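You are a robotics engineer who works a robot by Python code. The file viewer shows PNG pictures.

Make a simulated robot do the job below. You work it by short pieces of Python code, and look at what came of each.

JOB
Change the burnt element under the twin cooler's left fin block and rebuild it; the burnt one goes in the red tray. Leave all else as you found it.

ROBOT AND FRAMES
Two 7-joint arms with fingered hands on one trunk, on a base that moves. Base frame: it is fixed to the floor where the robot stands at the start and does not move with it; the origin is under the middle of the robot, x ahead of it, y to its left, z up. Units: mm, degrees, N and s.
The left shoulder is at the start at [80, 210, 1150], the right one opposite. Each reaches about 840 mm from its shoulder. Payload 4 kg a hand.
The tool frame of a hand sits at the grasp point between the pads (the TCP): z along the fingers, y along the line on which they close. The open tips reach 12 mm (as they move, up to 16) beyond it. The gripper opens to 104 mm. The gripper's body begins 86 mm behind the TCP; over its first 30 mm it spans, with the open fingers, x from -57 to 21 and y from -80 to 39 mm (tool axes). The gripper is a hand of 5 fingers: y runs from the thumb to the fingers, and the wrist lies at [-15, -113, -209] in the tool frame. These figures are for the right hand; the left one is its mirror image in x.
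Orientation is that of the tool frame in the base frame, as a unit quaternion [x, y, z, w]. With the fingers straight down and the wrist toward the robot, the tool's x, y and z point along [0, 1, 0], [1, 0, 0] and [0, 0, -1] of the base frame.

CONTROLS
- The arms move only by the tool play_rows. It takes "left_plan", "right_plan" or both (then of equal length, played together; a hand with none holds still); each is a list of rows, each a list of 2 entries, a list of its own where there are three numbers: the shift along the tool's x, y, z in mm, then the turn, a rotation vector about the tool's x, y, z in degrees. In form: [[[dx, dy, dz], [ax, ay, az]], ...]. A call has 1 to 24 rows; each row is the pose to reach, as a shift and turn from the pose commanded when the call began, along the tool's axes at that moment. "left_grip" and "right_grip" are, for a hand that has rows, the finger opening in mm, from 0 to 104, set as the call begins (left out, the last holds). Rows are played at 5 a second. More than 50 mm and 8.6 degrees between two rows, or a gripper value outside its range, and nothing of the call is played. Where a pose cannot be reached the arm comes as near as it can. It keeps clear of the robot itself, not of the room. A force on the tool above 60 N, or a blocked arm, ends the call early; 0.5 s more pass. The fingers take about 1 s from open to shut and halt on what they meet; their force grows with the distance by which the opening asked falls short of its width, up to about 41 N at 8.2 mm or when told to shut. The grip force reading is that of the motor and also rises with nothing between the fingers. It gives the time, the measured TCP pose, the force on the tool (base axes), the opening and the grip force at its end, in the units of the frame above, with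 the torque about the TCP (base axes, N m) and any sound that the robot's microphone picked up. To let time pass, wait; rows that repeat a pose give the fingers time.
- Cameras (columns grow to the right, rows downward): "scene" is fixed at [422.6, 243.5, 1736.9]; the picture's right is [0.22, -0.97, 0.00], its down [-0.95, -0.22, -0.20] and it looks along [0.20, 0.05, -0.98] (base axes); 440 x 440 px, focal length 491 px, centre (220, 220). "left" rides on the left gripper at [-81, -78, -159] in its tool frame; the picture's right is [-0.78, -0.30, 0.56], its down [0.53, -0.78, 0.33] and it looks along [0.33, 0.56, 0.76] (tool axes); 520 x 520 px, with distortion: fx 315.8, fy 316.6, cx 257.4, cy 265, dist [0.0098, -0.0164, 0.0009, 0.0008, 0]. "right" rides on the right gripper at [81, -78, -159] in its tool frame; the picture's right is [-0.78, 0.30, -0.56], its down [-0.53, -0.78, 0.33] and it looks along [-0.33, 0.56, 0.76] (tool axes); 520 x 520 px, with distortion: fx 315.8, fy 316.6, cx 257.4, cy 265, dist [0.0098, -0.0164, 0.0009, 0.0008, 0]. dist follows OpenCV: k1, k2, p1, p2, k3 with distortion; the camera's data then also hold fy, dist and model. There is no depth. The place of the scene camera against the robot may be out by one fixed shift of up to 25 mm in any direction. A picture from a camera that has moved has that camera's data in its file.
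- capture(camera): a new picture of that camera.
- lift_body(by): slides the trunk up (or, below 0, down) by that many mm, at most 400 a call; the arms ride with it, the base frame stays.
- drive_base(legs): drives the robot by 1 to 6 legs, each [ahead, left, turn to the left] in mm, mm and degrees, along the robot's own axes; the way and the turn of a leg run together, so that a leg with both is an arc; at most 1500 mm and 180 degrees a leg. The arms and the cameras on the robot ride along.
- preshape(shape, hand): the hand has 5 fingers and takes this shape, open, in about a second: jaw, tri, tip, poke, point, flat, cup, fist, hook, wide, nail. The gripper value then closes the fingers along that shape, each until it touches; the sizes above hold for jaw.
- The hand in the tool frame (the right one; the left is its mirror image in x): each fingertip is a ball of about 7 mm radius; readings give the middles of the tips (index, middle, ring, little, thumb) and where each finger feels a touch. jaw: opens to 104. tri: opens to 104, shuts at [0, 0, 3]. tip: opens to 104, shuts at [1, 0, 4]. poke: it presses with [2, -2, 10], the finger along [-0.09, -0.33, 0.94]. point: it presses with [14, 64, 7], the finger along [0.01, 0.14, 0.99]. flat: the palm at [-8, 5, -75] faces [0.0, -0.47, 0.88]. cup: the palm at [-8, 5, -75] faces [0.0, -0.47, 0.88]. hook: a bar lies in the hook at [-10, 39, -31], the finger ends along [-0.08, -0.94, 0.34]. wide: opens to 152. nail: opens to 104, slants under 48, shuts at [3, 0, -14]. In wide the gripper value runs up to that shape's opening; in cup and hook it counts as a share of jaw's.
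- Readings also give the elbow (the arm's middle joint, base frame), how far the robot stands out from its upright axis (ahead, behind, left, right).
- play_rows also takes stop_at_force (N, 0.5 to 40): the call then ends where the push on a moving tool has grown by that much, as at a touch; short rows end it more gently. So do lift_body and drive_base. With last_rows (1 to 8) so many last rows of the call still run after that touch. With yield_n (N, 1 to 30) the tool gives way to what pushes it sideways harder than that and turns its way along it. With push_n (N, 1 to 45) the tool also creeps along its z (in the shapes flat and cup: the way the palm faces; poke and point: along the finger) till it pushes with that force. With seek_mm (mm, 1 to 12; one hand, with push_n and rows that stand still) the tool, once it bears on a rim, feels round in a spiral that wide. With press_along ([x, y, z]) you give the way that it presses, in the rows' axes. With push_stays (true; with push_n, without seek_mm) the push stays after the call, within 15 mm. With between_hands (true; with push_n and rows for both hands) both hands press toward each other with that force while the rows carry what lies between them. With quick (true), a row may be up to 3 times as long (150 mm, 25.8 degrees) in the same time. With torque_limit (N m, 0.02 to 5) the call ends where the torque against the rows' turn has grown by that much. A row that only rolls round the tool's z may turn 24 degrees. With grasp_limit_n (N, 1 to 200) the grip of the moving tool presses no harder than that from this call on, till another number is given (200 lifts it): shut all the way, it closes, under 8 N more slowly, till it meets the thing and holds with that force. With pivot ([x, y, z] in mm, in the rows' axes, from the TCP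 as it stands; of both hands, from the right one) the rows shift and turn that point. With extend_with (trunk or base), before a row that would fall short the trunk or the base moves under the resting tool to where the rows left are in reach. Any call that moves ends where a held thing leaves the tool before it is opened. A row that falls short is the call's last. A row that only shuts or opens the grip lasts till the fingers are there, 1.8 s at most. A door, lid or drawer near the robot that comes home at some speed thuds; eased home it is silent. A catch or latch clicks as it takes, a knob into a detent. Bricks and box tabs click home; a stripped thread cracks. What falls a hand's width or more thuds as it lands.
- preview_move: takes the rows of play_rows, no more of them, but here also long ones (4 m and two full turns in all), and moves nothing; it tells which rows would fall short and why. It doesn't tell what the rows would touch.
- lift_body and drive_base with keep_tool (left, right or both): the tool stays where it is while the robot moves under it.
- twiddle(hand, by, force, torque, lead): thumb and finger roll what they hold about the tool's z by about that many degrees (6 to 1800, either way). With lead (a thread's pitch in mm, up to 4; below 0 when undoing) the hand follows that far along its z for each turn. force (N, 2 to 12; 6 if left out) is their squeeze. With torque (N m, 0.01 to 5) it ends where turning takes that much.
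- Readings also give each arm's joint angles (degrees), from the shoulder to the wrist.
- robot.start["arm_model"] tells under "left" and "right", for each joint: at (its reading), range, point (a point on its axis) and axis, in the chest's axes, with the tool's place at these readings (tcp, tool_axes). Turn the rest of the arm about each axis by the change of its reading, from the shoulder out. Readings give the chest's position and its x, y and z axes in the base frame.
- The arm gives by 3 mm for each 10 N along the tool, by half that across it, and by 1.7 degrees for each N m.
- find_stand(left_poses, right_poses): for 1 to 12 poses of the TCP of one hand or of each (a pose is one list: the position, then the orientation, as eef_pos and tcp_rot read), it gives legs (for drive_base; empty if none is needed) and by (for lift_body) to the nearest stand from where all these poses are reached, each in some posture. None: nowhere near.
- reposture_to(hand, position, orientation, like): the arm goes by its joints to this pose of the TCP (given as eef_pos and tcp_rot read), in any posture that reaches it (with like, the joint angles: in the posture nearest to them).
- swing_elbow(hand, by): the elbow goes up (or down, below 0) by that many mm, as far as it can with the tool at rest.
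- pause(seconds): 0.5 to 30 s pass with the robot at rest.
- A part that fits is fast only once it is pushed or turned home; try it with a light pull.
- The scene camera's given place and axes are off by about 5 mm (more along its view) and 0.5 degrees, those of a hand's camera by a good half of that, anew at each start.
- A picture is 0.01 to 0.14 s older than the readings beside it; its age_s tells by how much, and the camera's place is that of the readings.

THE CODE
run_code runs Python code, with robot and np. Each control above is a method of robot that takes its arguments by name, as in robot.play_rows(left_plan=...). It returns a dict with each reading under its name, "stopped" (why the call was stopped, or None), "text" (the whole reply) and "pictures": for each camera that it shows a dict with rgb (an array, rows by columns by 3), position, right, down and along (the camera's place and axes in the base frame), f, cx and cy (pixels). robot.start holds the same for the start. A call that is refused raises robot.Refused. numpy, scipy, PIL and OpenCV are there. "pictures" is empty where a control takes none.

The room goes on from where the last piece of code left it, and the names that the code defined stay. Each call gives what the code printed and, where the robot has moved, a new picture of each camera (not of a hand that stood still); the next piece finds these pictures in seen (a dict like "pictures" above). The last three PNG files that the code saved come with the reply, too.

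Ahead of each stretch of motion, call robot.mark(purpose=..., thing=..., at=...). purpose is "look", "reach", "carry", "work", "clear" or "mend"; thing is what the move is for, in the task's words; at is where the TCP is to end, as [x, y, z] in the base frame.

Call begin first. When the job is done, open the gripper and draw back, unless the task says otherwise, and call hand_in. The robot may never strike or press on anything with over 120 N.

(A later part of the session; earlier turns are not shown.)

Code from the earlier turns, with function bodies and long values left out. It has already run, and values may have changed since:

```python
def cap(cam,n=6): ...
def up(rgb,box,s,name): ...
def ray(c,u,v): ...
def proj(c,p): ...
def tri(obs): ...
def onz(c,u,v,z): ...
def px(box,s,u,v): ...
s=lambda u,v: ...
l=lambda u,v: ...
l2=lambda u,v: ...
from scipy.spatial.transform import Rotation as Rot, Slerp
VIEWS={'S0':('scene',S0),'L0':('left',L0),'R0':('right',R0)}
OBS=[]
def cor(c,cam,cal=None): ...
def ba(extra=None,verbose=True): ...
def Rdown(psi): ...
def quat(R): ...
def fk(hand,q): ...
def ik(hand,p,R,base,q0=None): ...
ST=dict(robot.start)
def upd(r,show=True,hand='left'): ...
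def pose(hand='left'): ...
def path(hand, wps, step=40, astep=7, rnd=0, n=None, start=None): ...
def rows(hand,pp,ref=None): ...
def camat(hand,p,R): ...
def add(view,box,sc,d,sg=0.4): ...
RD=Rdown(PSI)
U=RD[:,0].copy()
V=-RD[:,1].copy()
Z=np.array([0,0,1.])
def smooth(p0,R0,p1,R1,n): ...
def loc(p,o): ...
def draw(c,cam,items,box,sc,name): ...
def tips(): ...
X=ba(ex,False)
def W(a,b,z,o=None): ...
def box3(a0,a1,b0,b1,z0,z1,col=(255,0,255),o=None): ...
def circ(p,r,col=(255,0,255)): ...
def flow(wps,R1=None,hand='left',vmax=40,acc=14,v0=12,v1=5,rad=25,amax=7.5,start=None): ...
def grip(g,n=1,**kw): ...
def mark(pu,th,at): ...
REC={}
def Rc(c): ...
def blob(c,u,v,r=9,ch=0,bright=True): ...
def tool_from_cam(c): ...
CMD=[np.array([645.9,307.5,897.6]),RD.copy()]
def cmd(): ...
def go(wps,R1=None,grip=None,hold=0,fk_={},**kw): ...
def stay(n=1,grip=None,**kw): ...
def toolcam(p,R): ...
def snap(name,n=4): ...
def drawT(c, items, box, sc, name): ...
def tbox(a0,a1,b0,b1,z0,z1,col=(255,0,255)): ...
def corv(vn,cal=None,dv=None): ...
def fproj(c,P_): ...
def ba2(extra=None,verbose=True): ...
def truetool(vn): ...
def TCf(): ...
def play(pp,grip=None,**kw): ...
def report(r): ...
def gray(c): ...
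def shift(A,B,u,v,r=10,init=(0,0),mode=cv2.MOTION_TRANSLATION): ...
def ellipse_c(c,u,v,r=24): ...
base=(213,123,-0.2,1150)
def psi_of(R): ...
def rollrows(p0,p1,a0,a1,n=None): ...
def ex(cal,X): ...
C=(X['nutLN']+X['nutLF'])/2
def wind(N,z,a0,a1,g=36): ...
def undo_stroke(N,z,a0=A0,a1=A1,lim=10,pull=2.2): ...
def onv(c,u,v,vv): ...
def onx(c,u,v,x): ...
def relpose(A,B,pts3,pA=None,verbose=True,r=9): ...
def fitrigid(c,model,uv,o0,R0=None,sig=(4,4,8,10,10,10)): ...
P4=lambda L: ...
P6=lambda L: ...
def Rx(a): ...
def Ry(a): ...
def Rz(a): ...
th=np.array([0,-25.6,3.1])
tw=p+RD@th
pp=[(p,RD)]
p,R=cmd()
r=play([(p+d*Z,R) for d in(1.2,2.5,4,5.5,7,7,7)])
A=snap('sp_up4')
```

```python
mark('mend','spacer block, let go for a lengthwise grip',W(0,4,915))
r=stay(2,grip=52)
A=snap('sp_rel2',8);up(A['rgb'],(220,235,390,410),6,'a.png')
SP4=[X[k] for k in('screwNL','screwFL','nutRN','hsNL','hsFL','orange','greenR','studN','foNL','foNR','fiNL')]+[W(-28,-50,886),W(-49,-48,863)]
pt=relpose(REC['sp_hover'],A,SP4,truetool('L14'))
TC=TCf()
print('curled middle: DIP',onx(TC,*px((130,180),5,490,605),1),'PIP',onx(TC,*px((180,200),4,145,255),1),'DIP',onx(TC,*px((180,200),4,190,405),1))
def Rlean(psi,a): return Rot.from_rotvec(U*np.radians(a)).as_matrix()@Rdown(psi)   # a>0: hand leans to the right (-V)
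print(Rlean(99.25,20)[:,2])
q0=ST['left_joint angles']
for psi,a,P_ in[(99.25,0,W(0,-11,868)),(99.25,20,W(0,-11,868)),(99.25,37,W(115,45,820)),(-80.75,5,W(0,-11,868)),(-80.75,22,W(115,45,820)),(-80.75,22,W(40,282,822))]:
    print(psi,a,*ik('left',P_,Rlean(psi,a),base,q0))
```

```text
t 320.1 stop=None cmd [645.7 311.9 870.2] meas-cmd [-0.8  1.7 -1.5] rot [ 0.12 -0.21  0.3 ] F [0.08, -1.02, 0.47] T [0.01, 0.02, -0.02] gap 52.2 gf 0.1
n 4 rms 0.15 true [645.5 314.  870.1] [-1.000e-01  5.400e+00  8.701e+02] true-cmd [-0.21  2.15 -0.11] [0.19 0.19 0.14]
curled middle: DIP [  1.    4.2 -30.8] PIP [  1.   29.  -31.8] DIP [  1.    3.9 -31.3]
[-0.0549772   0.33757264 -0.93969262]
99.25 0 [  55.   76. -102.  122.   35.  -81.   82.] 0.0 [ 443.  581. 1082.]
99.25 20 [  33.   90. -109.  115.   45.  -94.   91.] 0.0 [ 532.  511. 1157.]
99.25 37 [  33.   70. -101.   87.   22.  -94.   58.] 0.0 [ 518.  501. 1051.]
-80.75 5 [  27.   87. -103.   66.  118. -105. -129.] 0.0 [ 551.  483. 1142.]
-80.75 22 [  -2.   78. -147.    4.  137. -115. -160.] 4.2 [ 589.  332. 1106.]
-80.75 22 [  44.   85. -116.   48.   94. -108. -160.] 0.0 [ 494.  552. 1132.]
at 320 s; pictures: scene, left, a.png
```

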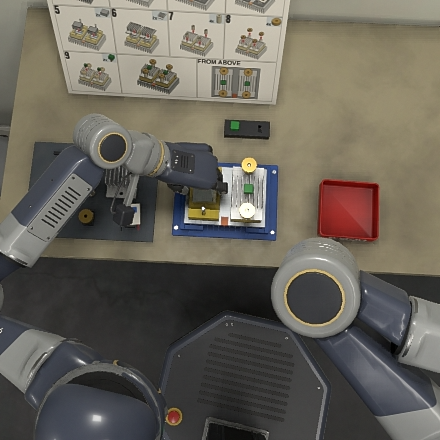

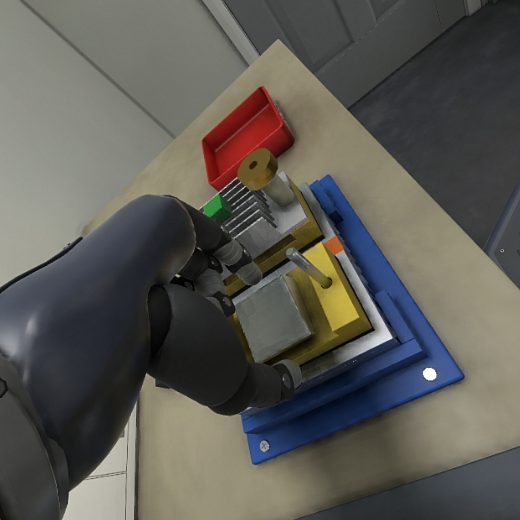

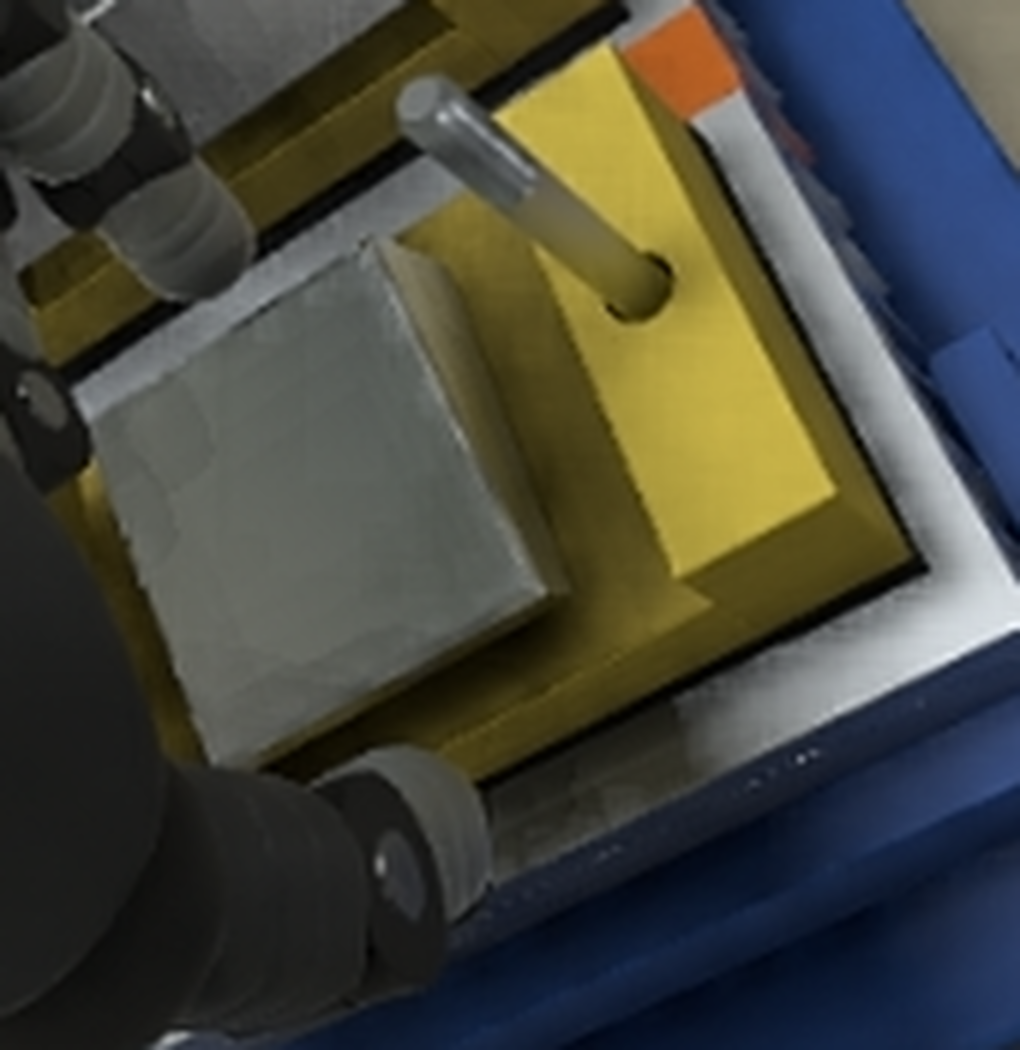

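```python
c=cor(toolcam(*pt),'left')
print('spacer',fitrigid(c,[(-19.5,-19.5,0),(-19.5,19.5,0),(19.5,19.5,0),(19.5,-19.5,0)],P6([(376,240),(538,597),(213,768),(87,414)]),W(0,0,859.8),sig=(.7,4,6,30,1,1)))
CMD[0]=CMD[0]+np.array([-0.3,1.7,0.0])
RL=Rlean(99.25,10)
p,R=cmd()
T_=W(0,-11,868.5);za=RL[:,2]
pp=flow([p+48*Z],R,start=cmd(),v0=6,v1=20)
pp+=smooth(*pp[-1],T_-za*50,RL,14)
r=play(pp,grip=None)
print(ST['left_joint angles'])
A=snap('sp_len_hover',8);up(A['rgb'],(200,220,440,460),4,'a.png')
```

```text
spacer (array([ -1.16,   3.94,   5.11, -15.8 ,   0.34,  -1.68]), 0.35)
t 324.0 stop=None cmd [649.7 289.3 917.7] meas-cmd [ 0.8  0.  -1.3] rot [-0.31  0.    0.69] F [0.3, 0.0, 0.5] T [-0.02, -0.04, 0.01] gap 52.3 gf 0.1
[42.4, 85.1, -90.9, 121.2, 47.6, -98.4, 82.1]
at 324 s; pictures: scene, left, a.png
```

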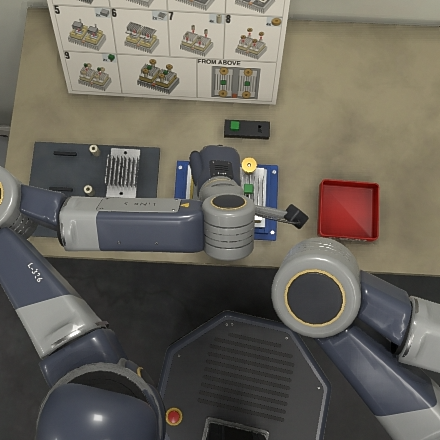

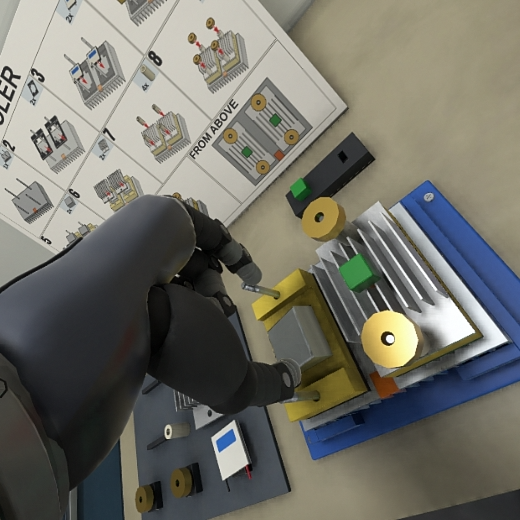

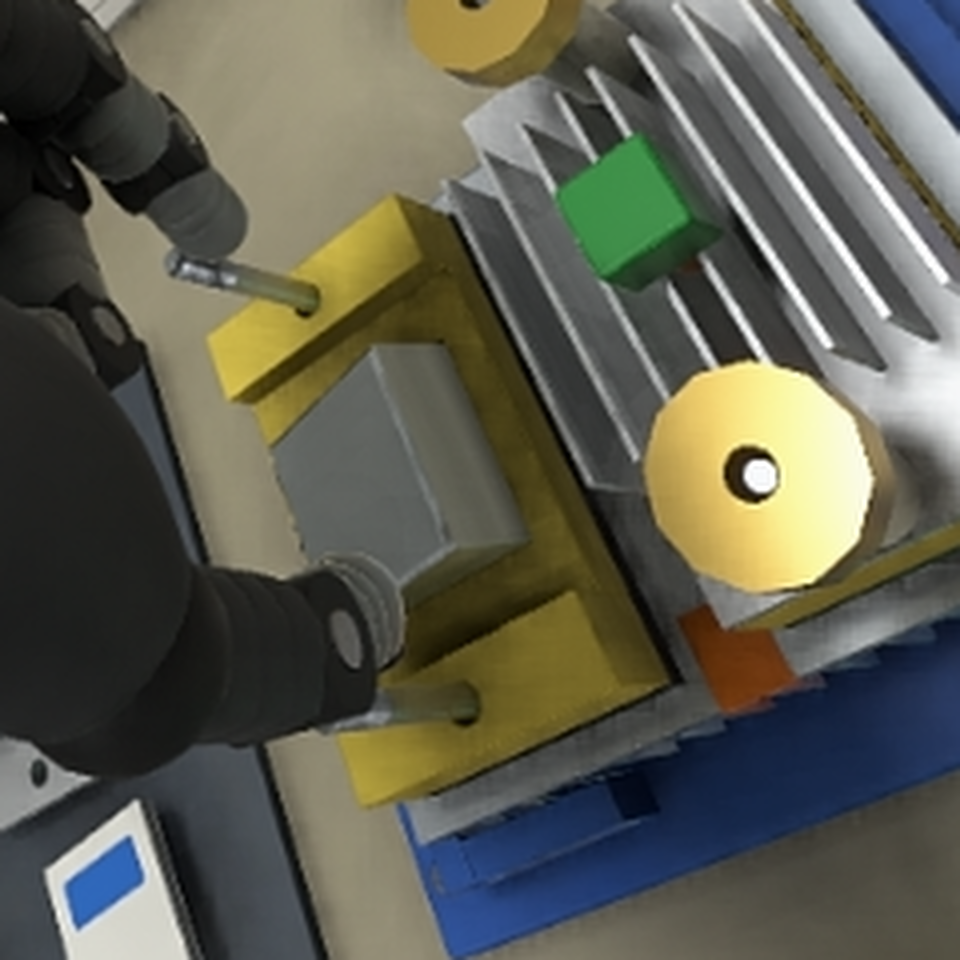

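```python
VIEWS['L15']=('left',A)
add('L15',(200,220),4,dict(nutRN=(751,474),greenR=(625,207),studF=(178,264),foNL=(363,808),fiNR=(575,589),foFL=(207,337),fiFL=(226,400),fiFR=(424,262),hsNL=(420,843),elFL=(44,871),elFR=(135,799)),0.45)
add('L15',(0,0),1,dict(screwFR=blob(A,*proj(cor(A,'left'),X['screwFR']),r=7),nutRF=(318.5,217.3)),0.5)
ba2(ex,False)
p,R=truetool('L15');print((p-cmd()[0]).round(1),np.degrees(Rot.from_matrix(R@cmd()[1].T).as_rotvec()).round(2))
c=corv('L15');P4b=lambda L:[px((200,220),4,u,v) for u,v in L]
for h in(18,19,20,21):
    f_=fitrigid(c,[(19.7,-19.7,0),(-19.7,-19.7,0),(19.7,19.7,0),(19.7,-19.7,-h),(-19.7,-19.7,-h)],P4b([(371,345),(446,547),(271,448),(443,343),(529,540)]),W(0,0,859.8),sig=(.7,4,6,30,1,1));print(h,f_)
for k in('studN','studF','fiNR','fiFR'): print(k,loc(X[k],C))
def onu(c,u,v,uu):
    o,d=ray(c,u,v);t=(uu-(o-C)@U)/(d@U);return loc(o+d*t,C)
print([onu(c,*px((200,220),4,u,v),uu) for u,v,uu in[(371,345,19.7),(446,547,-19.7),(271,448,19.7),(443,343,19.7),(529,540,-19.7)]])
```

```text
{'scene': array([ 9.86,  0.6 ,  5.83, -0.24,  0.19,  0.51]), 'left': array([-1.71,  2.03,  3.09, -0.48,  0.16,  0.02]), 'right': array([ 1.74, -2.14, -1.59,  0.12,  0.21, -0.4 ])} rms 0.77
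  big R0 greenR [0.76 0.93]
  big L2 plNR [0.91 0.17]
  big L2 finLn [-0.39  0.82]
  big L2 screwNL [ 0.17 -0.63]
  big L5 greenR [0.04 0.75]
  big L7 pedL [-0.4   1.13]
  big L8 screwFL [ 1.01 -0.15]
  big L8 hsFL [-0.92 -0.68]
  big L8 finLn [-1.51  0.37]
  big L10 screwNL [-0.84  0.39]
  big L11 finLn [ 1.17 -0.09]
  big L11 plNR [-0.9  -0.61]
  big L15 greenR [-1.25  0.68]
[-1.2 -0.9  0.1] [-0.33 -0.01  0.59]
18 (array([ -1.17,   3.99,   6.33, -17.68,   1.04,  -0.24]), 0.35)
19 (array([ -0.59,   4.97,   5.23, -17.38,   0.74,  -0.36]), 0.46)
20 (array([  0.02,   5.97,   4.09, -17.  ,   0.42,  -0.49]), 0.68)
21 (array([  0.65,   7.  ,   2.9 , -16.52,   0.09,  -0.61]), 0.93)
studN [-4.090e+01 -6.000e-01  8.998e+02]
studF [4.070e+01 3.000e-01 9.001e+02]
fiNR [-33.6 -27.3 861. ]
fiFR [ 32.  -27.1 861. ]
[array([ 19.7, -13.7, 869. ]), array([-19.7, -12.4, 869.2]), array([ 19.7,  24.9, 857. ]), array([ 19.7, -19.1, 852.2]), array([-19.7, -16.8, 848.3])]
at 324 s; pictures: none, as the robot has not moved
```

```python
mark('reach','spacer block',T_)
dc=np.array([-0.7,-0.6,0.0]);CMD[0]=CMD[0]+dc;CMD[1]=Rot.from_rotvec(np.radians([-.3,0,.6])).as_matrix()@CMD[1]
T_=W(-0.4,-11.3,868)
r=play([(T_-za*d,RL) for d in(46,39,32)],grip=45)
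r=play([(T_-za*d,RL) for d in(27,22,17,12,8,4.5,2,0)],stop_at_force=2)
print(r['left_fingertips'])
A=snap('sp_len_open',4);up(A['rgb'],(180,210,420,450),4,'a.png')
```

```text
t 324.8 stop=None cmd [648.8 292.  899.5] meas-cmd [ 1.1  2.1 -0. ] rot [ 0.25  0.04 -0.13] F [0.6, 1.0, 0.7] T [0.01, -0.01, -0.04] gap 45.2 gf 0.1
planned end [647.9 297.5 868. ]
t 326.8 stop=stopped in row 7 (left hand): the force on the tool changed by as much as was asked; the commanded pose now lies on the row's line, as far along as the tool got cmd [648.  296.8 872. ] meas-cmd [0.4 1.3 0.2] rot [ 0.25  0.04 -0.22] F [-0.1, -0.7, 0.7] T [0.02, 0.03, -0.02] gap 45.3 gf 0.0
[[0.0, 30.0, 3.9], [9.4, -3.3, -46.8], [24.6, -6.1, -55.8], [36.3, -7.9, -62.2], [0.2, -29.5, 2.1]]
at 327 s; pictures: scene, left, a.png
```

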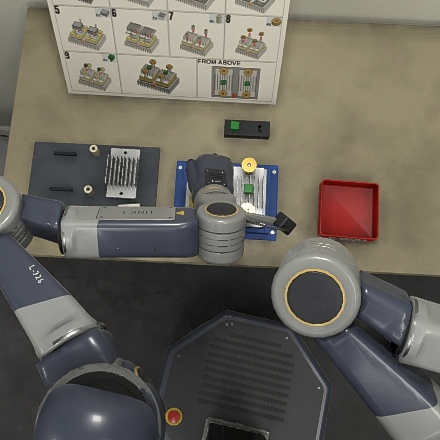

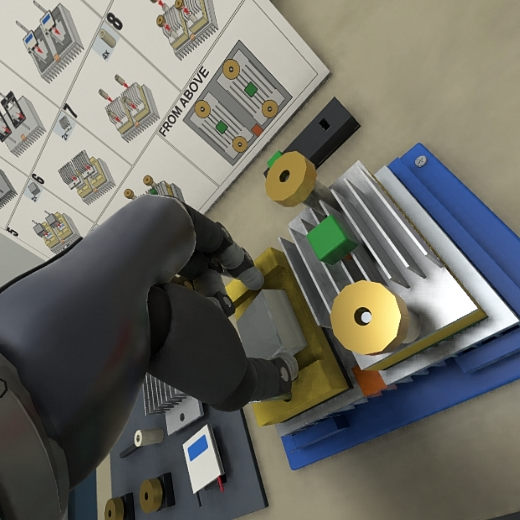

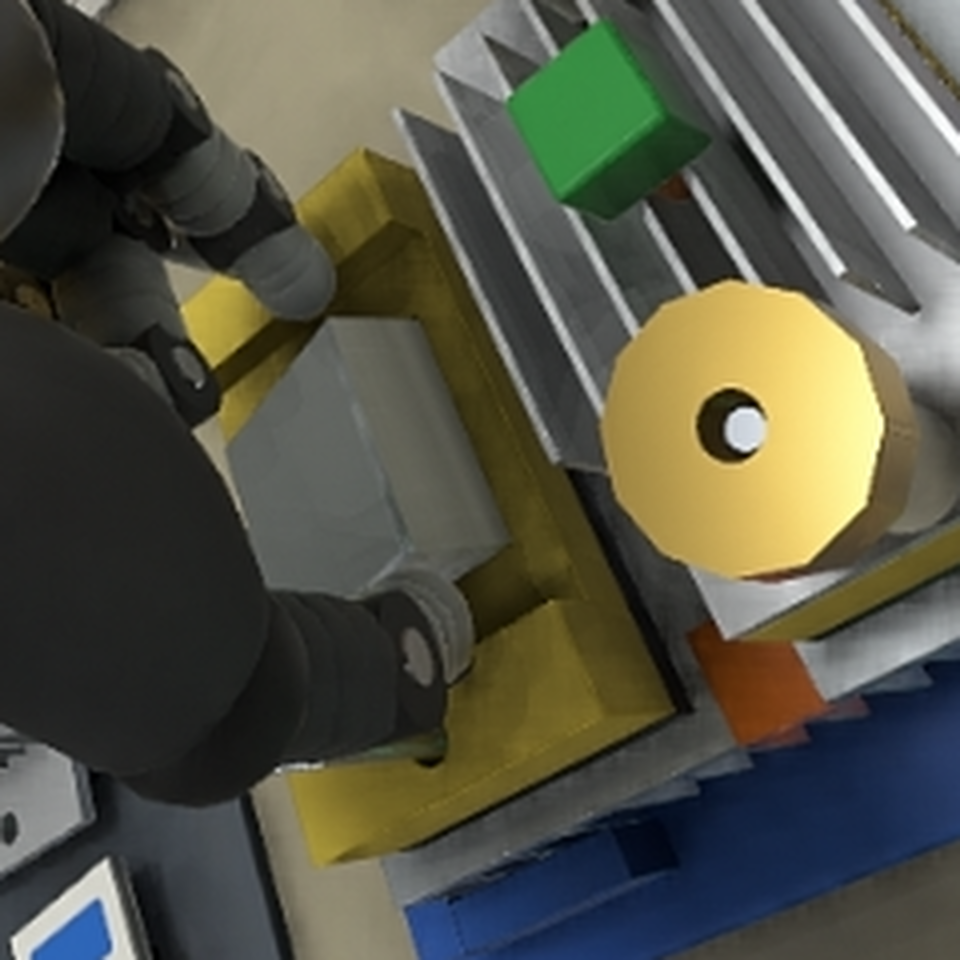

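```python
VIEWS['L16']=('left',A)
add('L16',(180,210),4,dict(nutRN=(731,425),foNL=(317,867),fiNR=(556,598),foNR=(602,711),fiFR=(391,218),foFR=(362,148),hsNL=(381,857),elFL=(11,944),elFR=(110,857)),0.45)
add('L16',(0,0),1,dict(screwFR=blob(A,*proj(cor(A,'left'),X['screwFR']),r=7),nutRF=(284.5,176.7)),0.5)
add('L15',(200,220),4,dict(foNR=(618,689),foFR=(392,194)),0.5);add('L14',(200,200),4,dict(foFR=(185,497)),0.4)
OBS[:]=[o for o in OBS if not(o[1]=='greenR' and o[0] in('L15','R0','L5')) and not(o[0]=='L8' and o[1]=='finLn')]
ba2(ex,False)
p,R=truetool('L16');print(loc(p,C),(p-cmd()[0]).round(1),np.degrees(Rot.from_matrix(R@cmd()[1].T).as_rotvec()).round(2))
for k in('studN','studF','fiNR','fiFR','fiNL','fiFL'): print(k,loc(X[k],C),(R.T@(X[k]-p)).round(1))
c15,c16=corv('L15'),corv('L16');P4c=lambda L:[px((180,210),4,u,v) for u,v in L]
f_=fitrigid(c16,[(19.7,-19.7,0),(-19.7,-19.7,0),(19.7,19.7,0),(19.7,-19.7,-18),(-19.7,-19.7,-18)],P4c([(327,318),(412,548),(226,452),(417,319),(510,543)]),W(0,0,859.8),sig=(.4,4,6,30,1,1));print(f_)
c14=cor(toolcam(*pt),'left')
for nm,a,b,cc in[('FR',(371,345),(327,318),(87,414)),('NR',(446,547),(412,548),(376,240)),('FL',(271,448),(226,452),(213,768))]:
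    q_,e=tri([(c15,*P4b([a])[0]),(c16,*P4c([b])[0]),(c14,*P6([cc])[0])]);print(nm,loc(q_,C),e,(R.T@(q_-p)).round(1))
print('balls',[loc(p+R@np.array(t),C) for t in(ST['left_fingertips'][0],ST['left_fingertips'][4])])
```

```text
{'scene': array([ 9.7 ,  0.54,  5.33, -0.24,  0.2 ,  0.5 ]), 'left': array([-1.79,  1.95,  2.81, -0.48,  0.13,  0.02]), 'right': array([ 1.65, -2.28, -1.76,  0.13,  0.24, -0.42])} rms 1.47
  big L2 plNR [0.89 0.15]
  big L2 screwNL [ 0.19 -0.64]
  big L6 hsFL [-0.72 -0.06]
  big L7 pedL [-0.4   1.15]
  big L8 screwFL [ 0.86 -0.05]
  big L8 plFL [-0.97  0.13]
  big L8 hsFL [-1.13 -0.66]
  big L10 screwNL [-0.83  0.38]
  big L11 finLn [ 1.15 -0.19]
  big L11 plNR [-0.92 -0.62]
  big L16 hsNL [ 3.9  12.34]
  big L16 elFL [ 0.14 -0.91]
[-7.000e-01 -1.100e+01  8.739e+02] [-0.5  1.   1.9] [ 0.21  0.05 -0.27]
studN [-4.080e+01 -5.000e-01  9.001e+02] [ 14.8 -40.1 -24. ]
studF [4.080e+01 3.000e-01 9.003e+02] [ 16.   41.5 -24. ]
fiNR [-33.5 -27.3 861.2] [-18.4 -32.7   9.5]
fiFR [ 32.2 -27.2 861.3] [-18.   33.1   9.5]
fiNL [-33.   28.4 860.9] [ 36.3 -32.4  19.7]
fiFL [ 32.9  28.5 861.7] [36.9 33.5 19. ]
(array([ -0.99,   4.37,   5.73, -15.95,   0.56,   0.48]), 0.46)
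FR [ 17.9 -15.5 872. ] [0.5, 0.3, 0.7] [-4.7 18.7  1. ]
NR [-20.7 -14.3 871.4] [0.7, 0.5, 0.6] [ -3.8 -19.9   1.8]
FL [ 18.2  22.7 860.7] [0.4, 0.7, 0.6] [30.9 18.8 18.9]
balls [array([ 29.3, -10.4, 870. ]), array([-30.2, -10.3, 871.8])]
at 327 s; pictures: none, as the robot has not moved
```

```python
OBS[:]=[o for o in OBS if not(o[0]=='L16' and o[1]=='hsNL')]
p=cmd()[0]
q=p-0.2*U-0.8*V
r=play([(p,RL),(q,RL),(q,RL)]+[(q+za*d,RL) for d in(1.5,3,4.2,5.4,6.5)],grip=39,stop_at_force=2.5)
print(r['left_fingertips'])
A=snap('sp_len_open2',4);up(A['rgb'],(180,210,420,450),4,'a.png')
SP5=[X[k] for k in('screwFR','nutRN','nutRF','greenR','orange','foNL','foNR','fiNR','foFR','fiFR','elFL','elFR','elNR','holderR','boardR')]
pt=relpose(REC['sp_len_open'],A,SP5,truetool('L16'))
```

```text
planned end [647.8 297.1 865.6]
t 328.9 stop=stopped in row 7 (left hand): the force on the tool changed by as much as was asked; the commanded pose now lies on the row's line, as far along as the tool got cmd [647.9 296.4 869.7] meas-cmd [0.4 1.4 0.2] rot [ 0.25  0.05 -0.29] F [-0.7, -0.3, 0.6] T [-0.02, -0.01, -0.01] gap 37.5 gf 0.0
    {'left_touch': [None, None, None, None, [-2.5, -29.8, 6.4]]}
[[-0.6, 26.6, 5.3], [8.9, -3.3, -47.3], [24.4, -7.0, -54.7], [36.3, -7.9, -62.2], [-0.2, -27.0, 3.3]]
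n 14 rms 0.59 true [647.2 296.8 871.3] [ -1.2 -11.9 871.3] true-cmd [-0.65  0.44  1.68] [ 0.23 -0.03 -0.34]
at 329 s; pictures: scene, left, a.png
```

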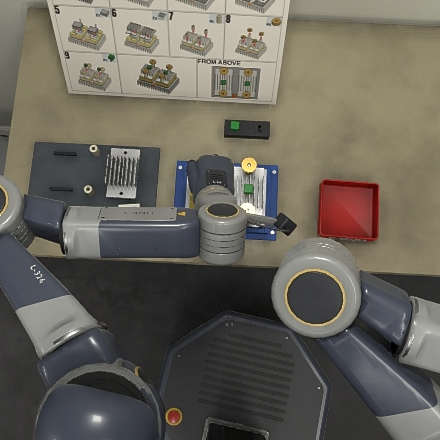

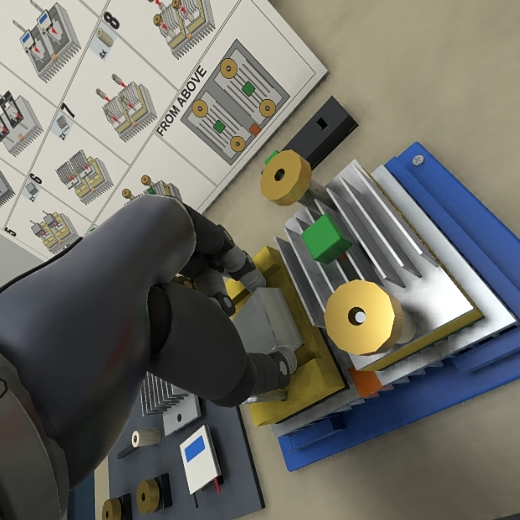

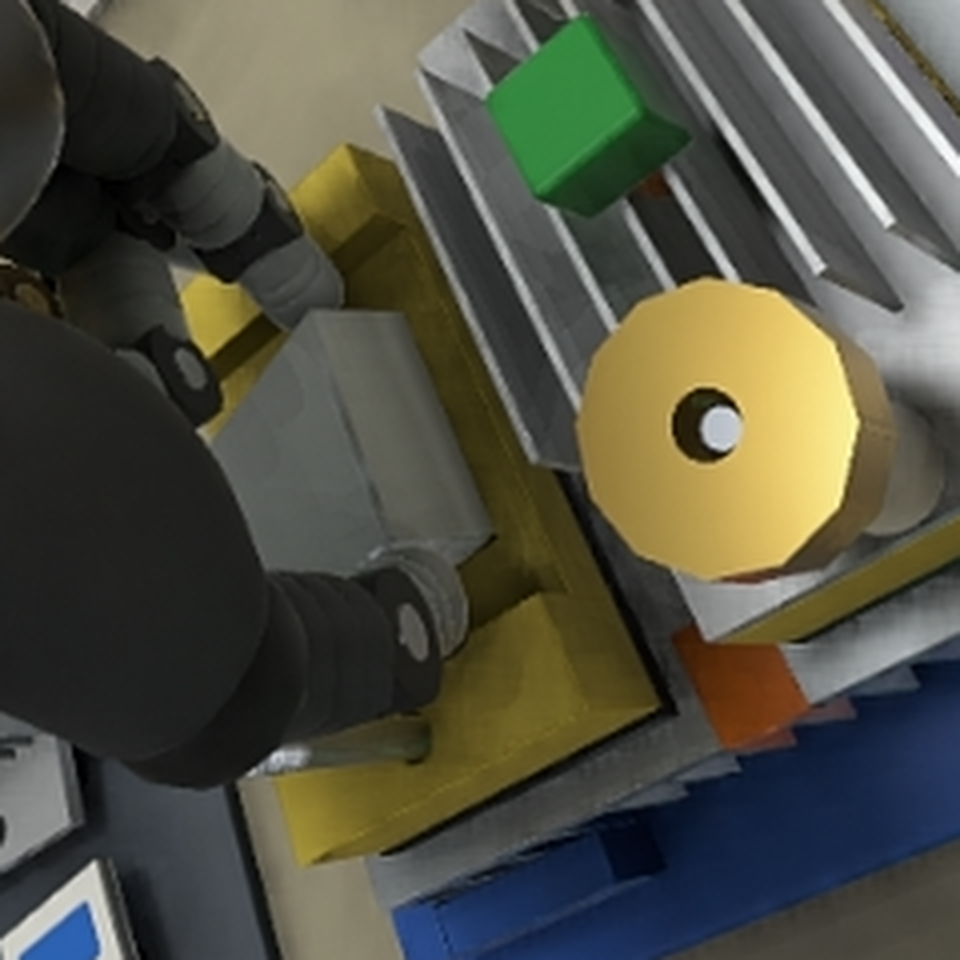

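```python
p=cmd()[0]+0.6*U
r=play([(p,RL)]*4+[(p+za*d,RL) for d in(1,2,3,3.5,3.5,3.5)],grip=0,grasp_limit_n=3)
print(r['left_fingertips'])
A=snap('sp_len_grip',4);up(A['rgb'],(180,210,420,450),4,'a.png')
pt=relpose(REC['sp_len_open'],A,SP5,truetool('L16'))
```

```text
t 331.1 stop=None cmd [648.4 297.1 866.2] meas-cmd [ 2.1 -0.3  1.5] rot [ 0.25  0.04 -0.13] F [0.24, -0.37, 2.63] T [0.02, -0.01, -0.03] gap 36.2 gf 2.8
    {'left_touch': [[0.0, 19.2, 3.9], None, None, None, [0.3, -19.6, 2.9]]}
[[-0.3, 24.8, 3.7], [8.6, -4.3, -53.6], [24.8, -5.8, -59.7], [36.5, -7.1, -66.0], [-0.1, -26.3, 2.4]]
n 14 rms 0.62 true [648.1 296.8 869.4] [-3.000e-01 -1.200e+01  8.694e+02] true-cmd [-0.3  -0.29  3.15] [ 0.19 -0.03 -0.31]
at 331 s; pictures: scene, a.png
```

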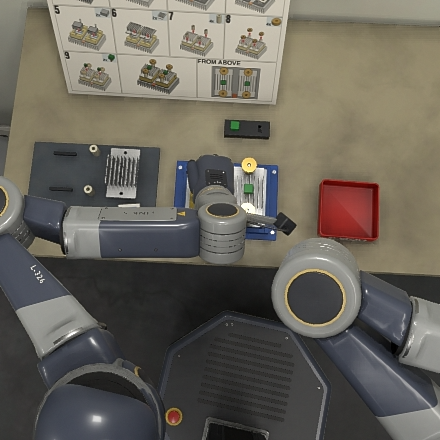

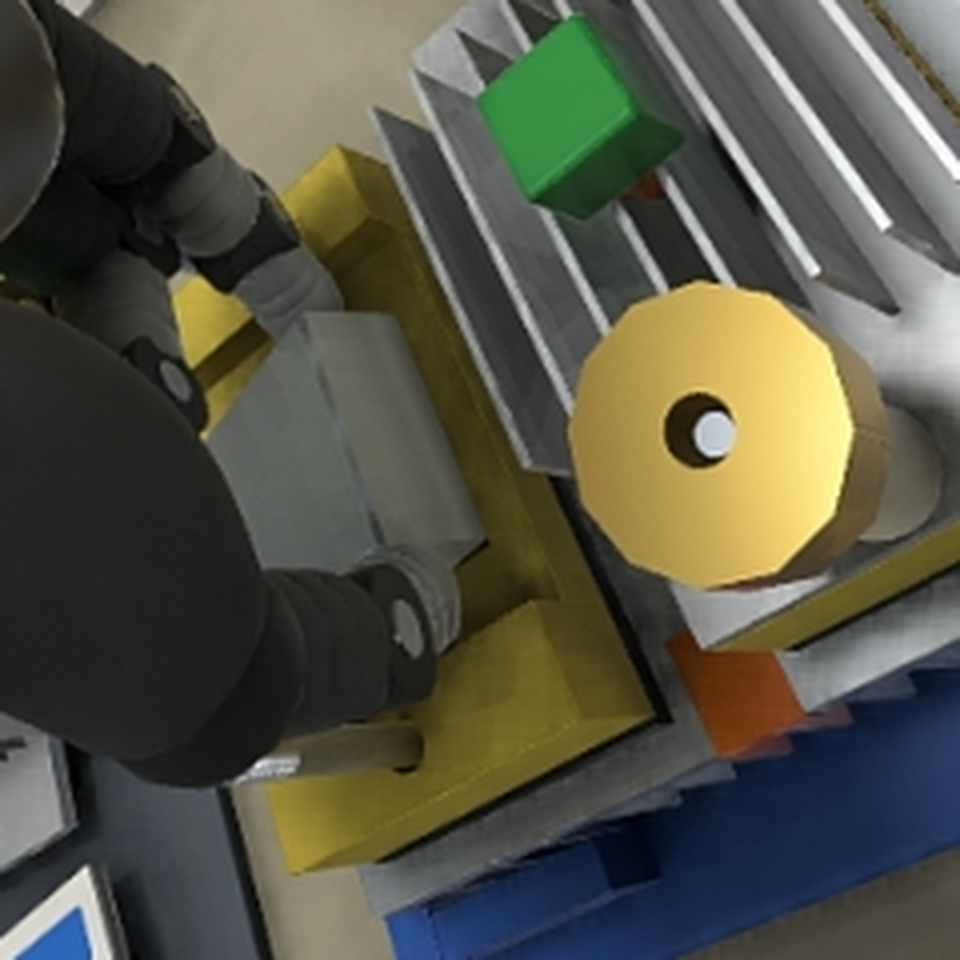

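```python
mark('carry','spacer block to its resting place',W(40,282,822))
p=cmd()[0]
r=play([(p,RL)]*3+[(p+d*Z,RL) for d in(1.5,3,5,7.5,10,12,12,12)],grip=0,grasp_limit_n=16)
print(r['left_fingertips'])
A=snap('sp_len_up',4);up(A['rgb'],(180,210,420,450),4,'a.png')
```

```text
t 333.4 stop=None cmd [648.4 297.1 878.2] meas-cmd [1.7 0.5 0.4] rot [ 0.25  0.05 -0.29] F [-0.05, -0.11, -0.73] T [-0.04, 0.0, -0.01] gap 33.7 gf 16.2
    {'left_touch': [[1.3, 20.0, 3.9], None, None, None, [-1.0, -20.1, 3.3]]}
[[1.0, 23.9, 4.5], [8.7, -2.8, -57.8], [24.5, -3.6, -64.4], [36.4, -5.2, -70.3], [0.0, -25.6, 2.7]]
at 333 s; pictures: scene, left, a.png
```

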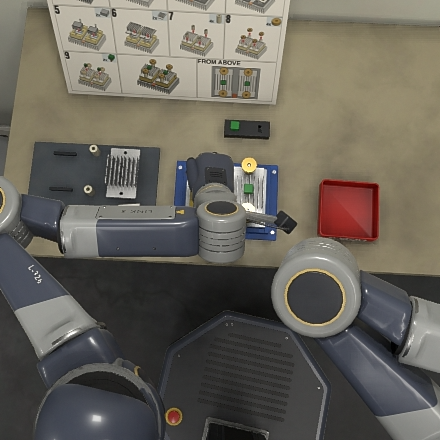

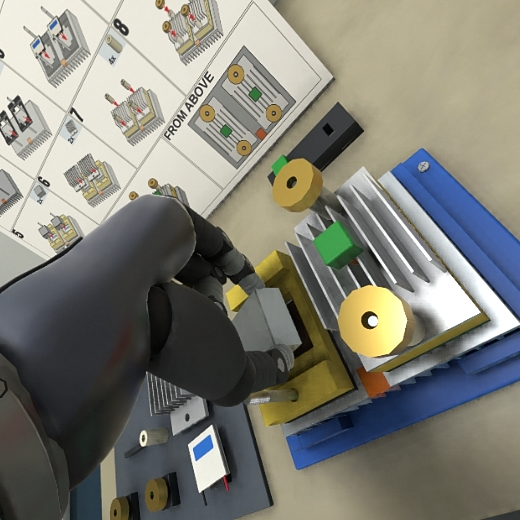

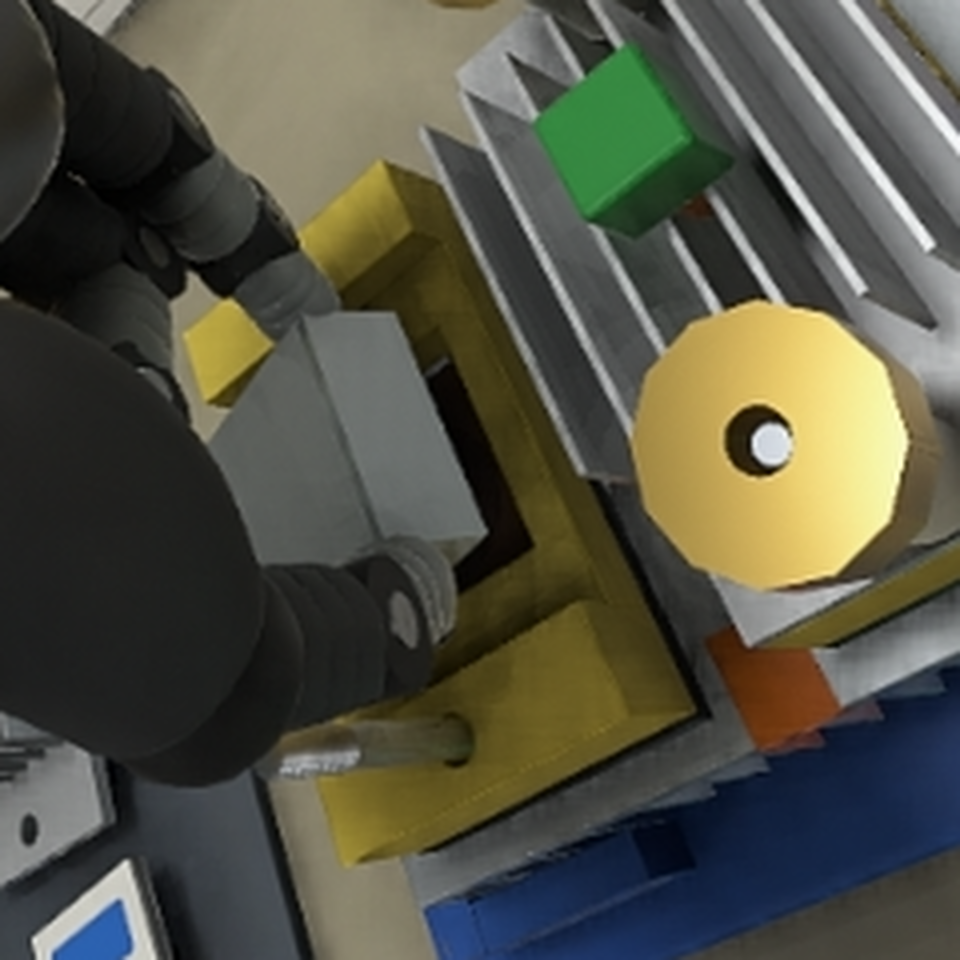

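```python
RP=Rlean(99.25,26);T_=W(142,165,0)
mark('carry','spacer block to the table behind the mat',T_+818*Z)
print(ik('left',T_+818*Z,RP,base,ST['left_joint angles']))
p=cmd()[0]
r=go([(p-za*36,12),p-za*36+32*Z,T_+935*Z,T_+832*Z],RP,fk_=dict(rad=22,v0=6,v1=8,vmax=32))
print(ST['left_joint angles'])
A=snap('sp_over_table',4);up(A['rgb'],(180,210,420,450),4,'a.png')
```

```text
(array([-33.,  42.,  67.,  89., -40., -60., -39.]), np.float64(0.0), array([446., 208., 924.]))
t 337.1 stop=None cmd [760.1 494.4 832. ] meas-cmd [3.  1.2 2.6] rot [ 0.19 -0.31 -0.25] F [0.5, -0.3, -0.5] T [0.02, -0.01, 0.01] gap 33.5 gf 15.5
    {'left_touch': [[0.9, 19.7, 3.9], None, None, None, [1.0, -20.6, 3.1]]}
[57.5, 80.3, -104.1, 91.8, 33.3, -70.7, 51.0]
at 337 s; pictures: scene, left, a.png
```

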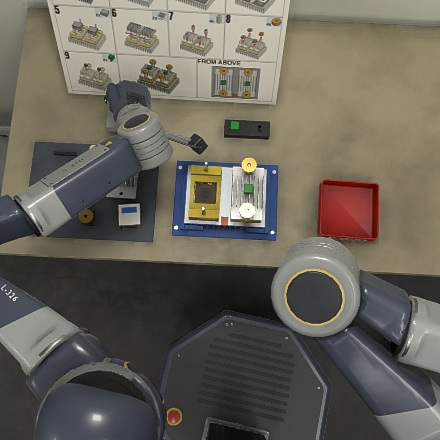

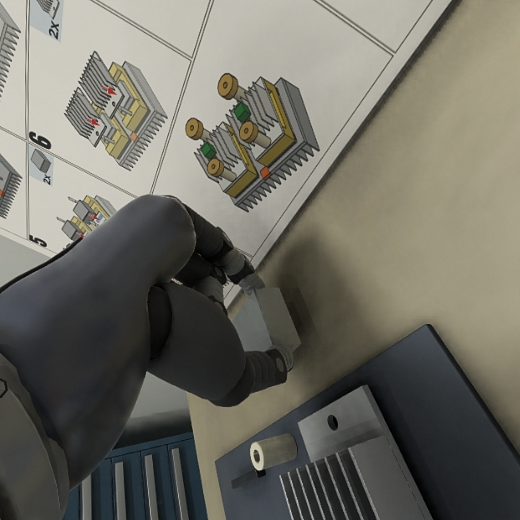

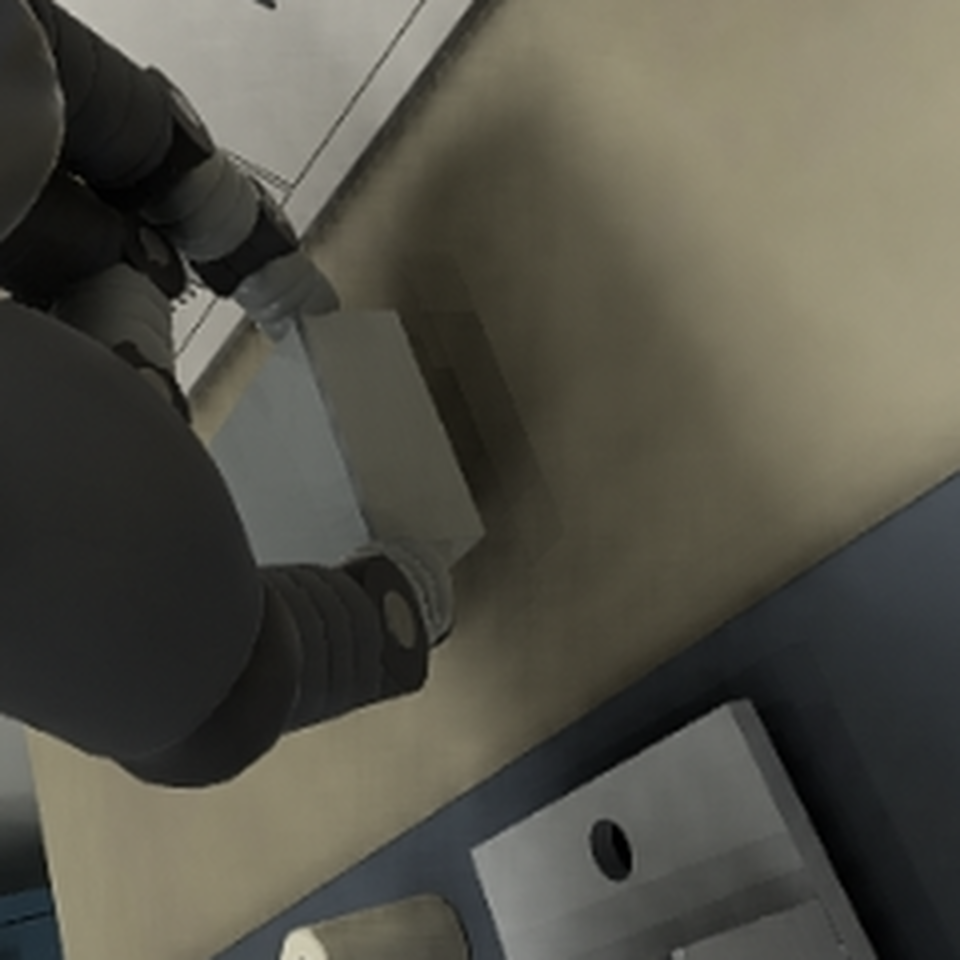

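```python
q=cmd()[0]
r=play([(q-dz*Z,RP) for dz in(4,8,11,13,14.5,16,17.5,19)],stop_at_force=3)
A=snap('sp_on_table',4);up(A['rgb'],(180,210,420,450),4,'a.png')
S=cap('scene',10);up(S['rgb'],(170,145,285,245),10,'b.png');REC['scene_foam']=S
```

```text
planned end [760.1 494.4 813. ]
t 339.3 stop=stopped in row 8 (left hand): the force on the tool changed by as much as was asked; the commanded pose now lies on the row's line, as far along as the tool got cmd [760.1 494.4 818.6] meas-cmd [1.4 0.9 0. ] rot [ 0.18 -0.49 -0.21] F [0.2, -0.3, -0.9] T [0.01, -0.04, -0.02] gap 33.5 gf 16.0
    {'left_touch': [[0.5, 20.7, 4.0], None, None, None, [0.9, -20.6, 2.8]]}
at 339 s; pictures: scene, left, a.png, b.png
```

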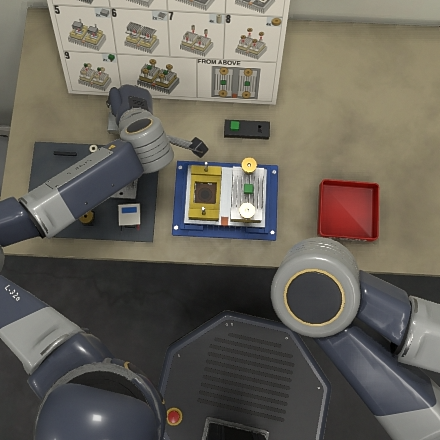

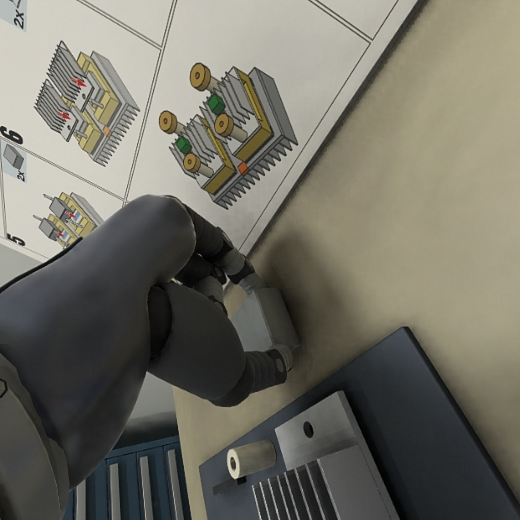

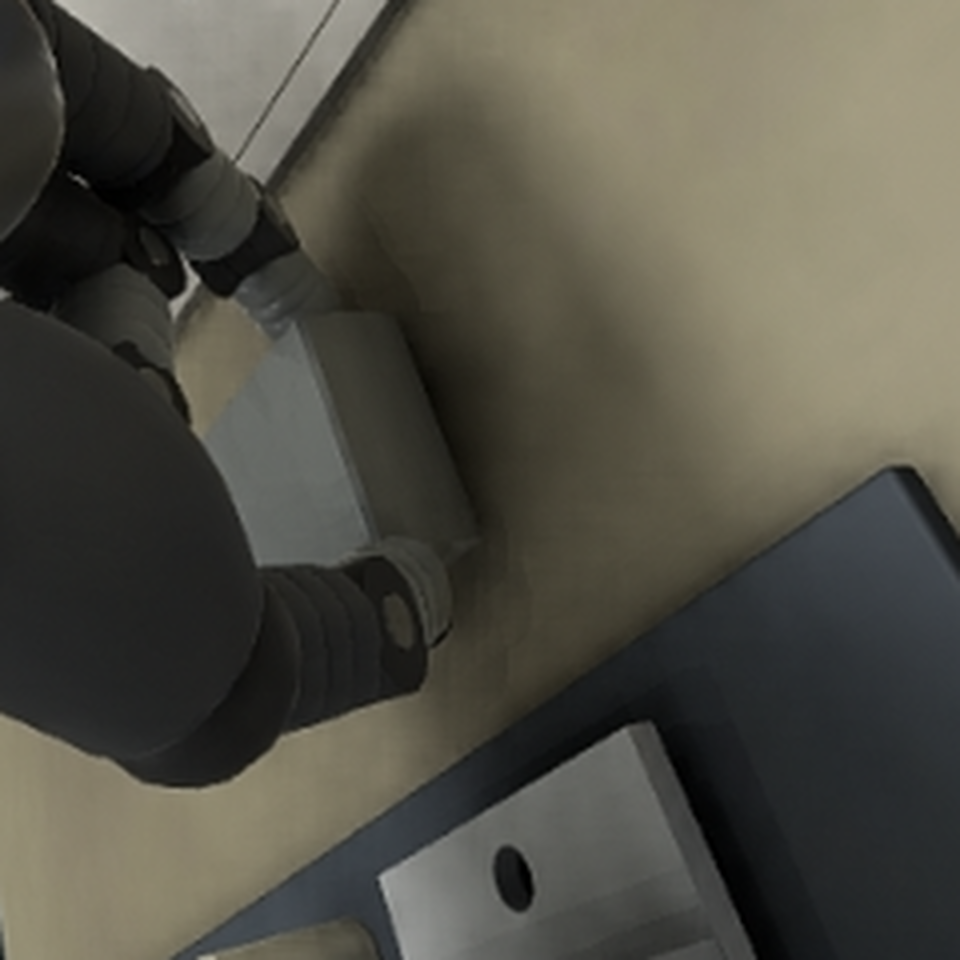

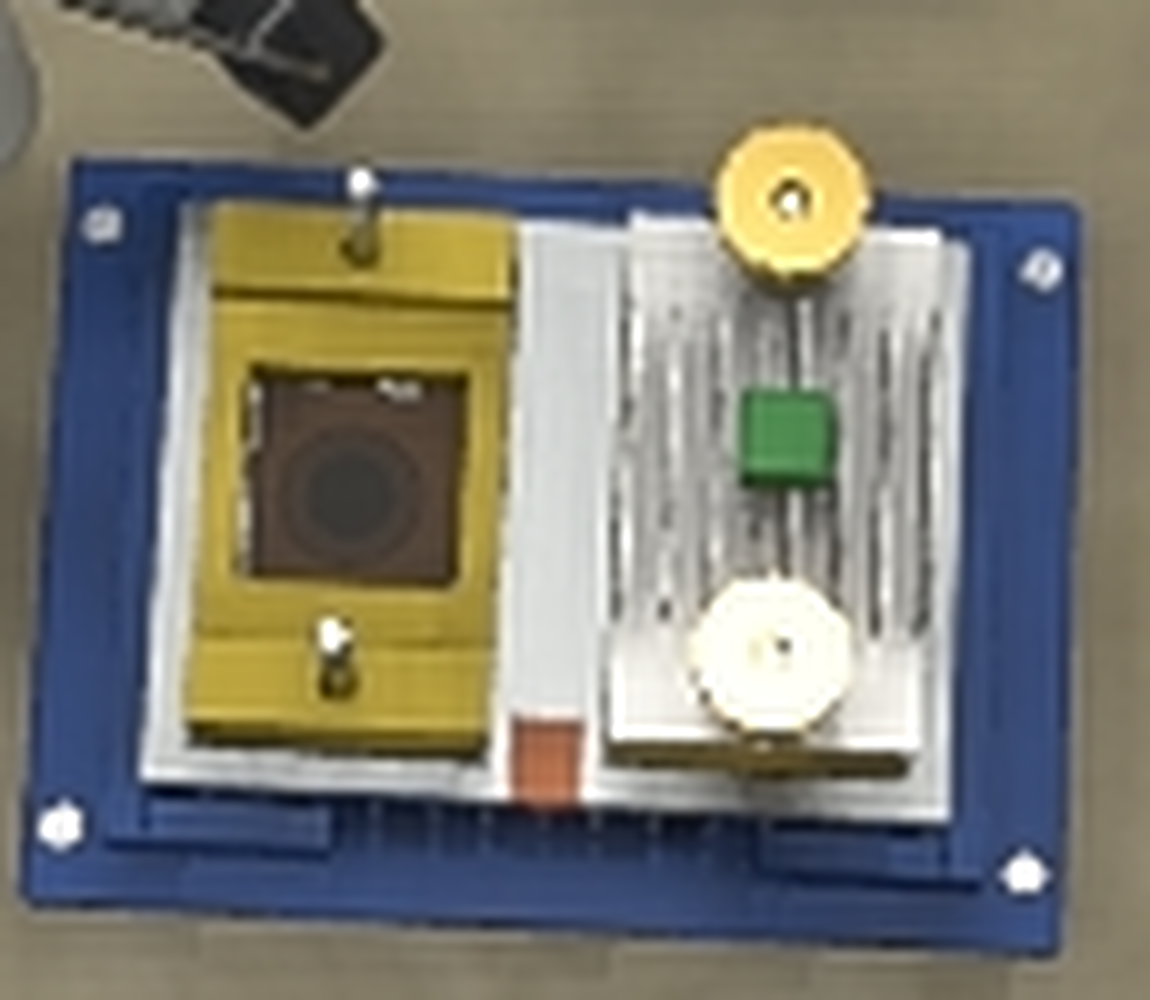

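```python
q=cmd()[0]-1.2*Z
r=play([(q,RP)]*3)
if r['left_mean force'][2]<-0.3:
    q=q-1.0*Z;r=play([(q,RP)]*3)
REC['sp_park']=cmd()
mark('clear','spacer block',q+40*Z)
r=stay(1,grip=52)
A=snap('sp_released',4);up(A['rgb'],(180,210,420,450),4,'a.png')
```

```text
t 339.9 stop=None cmd [760.1 494.4 817.4] meas-cmd [0.9 0.4 0.9] rot [ 0.18 -0.49 -0.21] F [0.79, 0.55, 2.08] T [0.0, -0.02, 0.01] gap 33.5 gf 15.9
    {'left_touch': [[1.3, 20.1, 3.6], None, None, None, [1.6, -19.9, 2.6]]}
t 341.4 stop=None cmd [760.1 494.4 817.4] meas-cmd [ 1.6 -0.4 -0.8] rot [ 0.19 -0.31 -0.25] F [0.33, -0.03, 1.11] T [-0.02, -0.02, 0.0] gap 52.2 gf 0.1
at 341 s; pictures: scene, left, a.png
```

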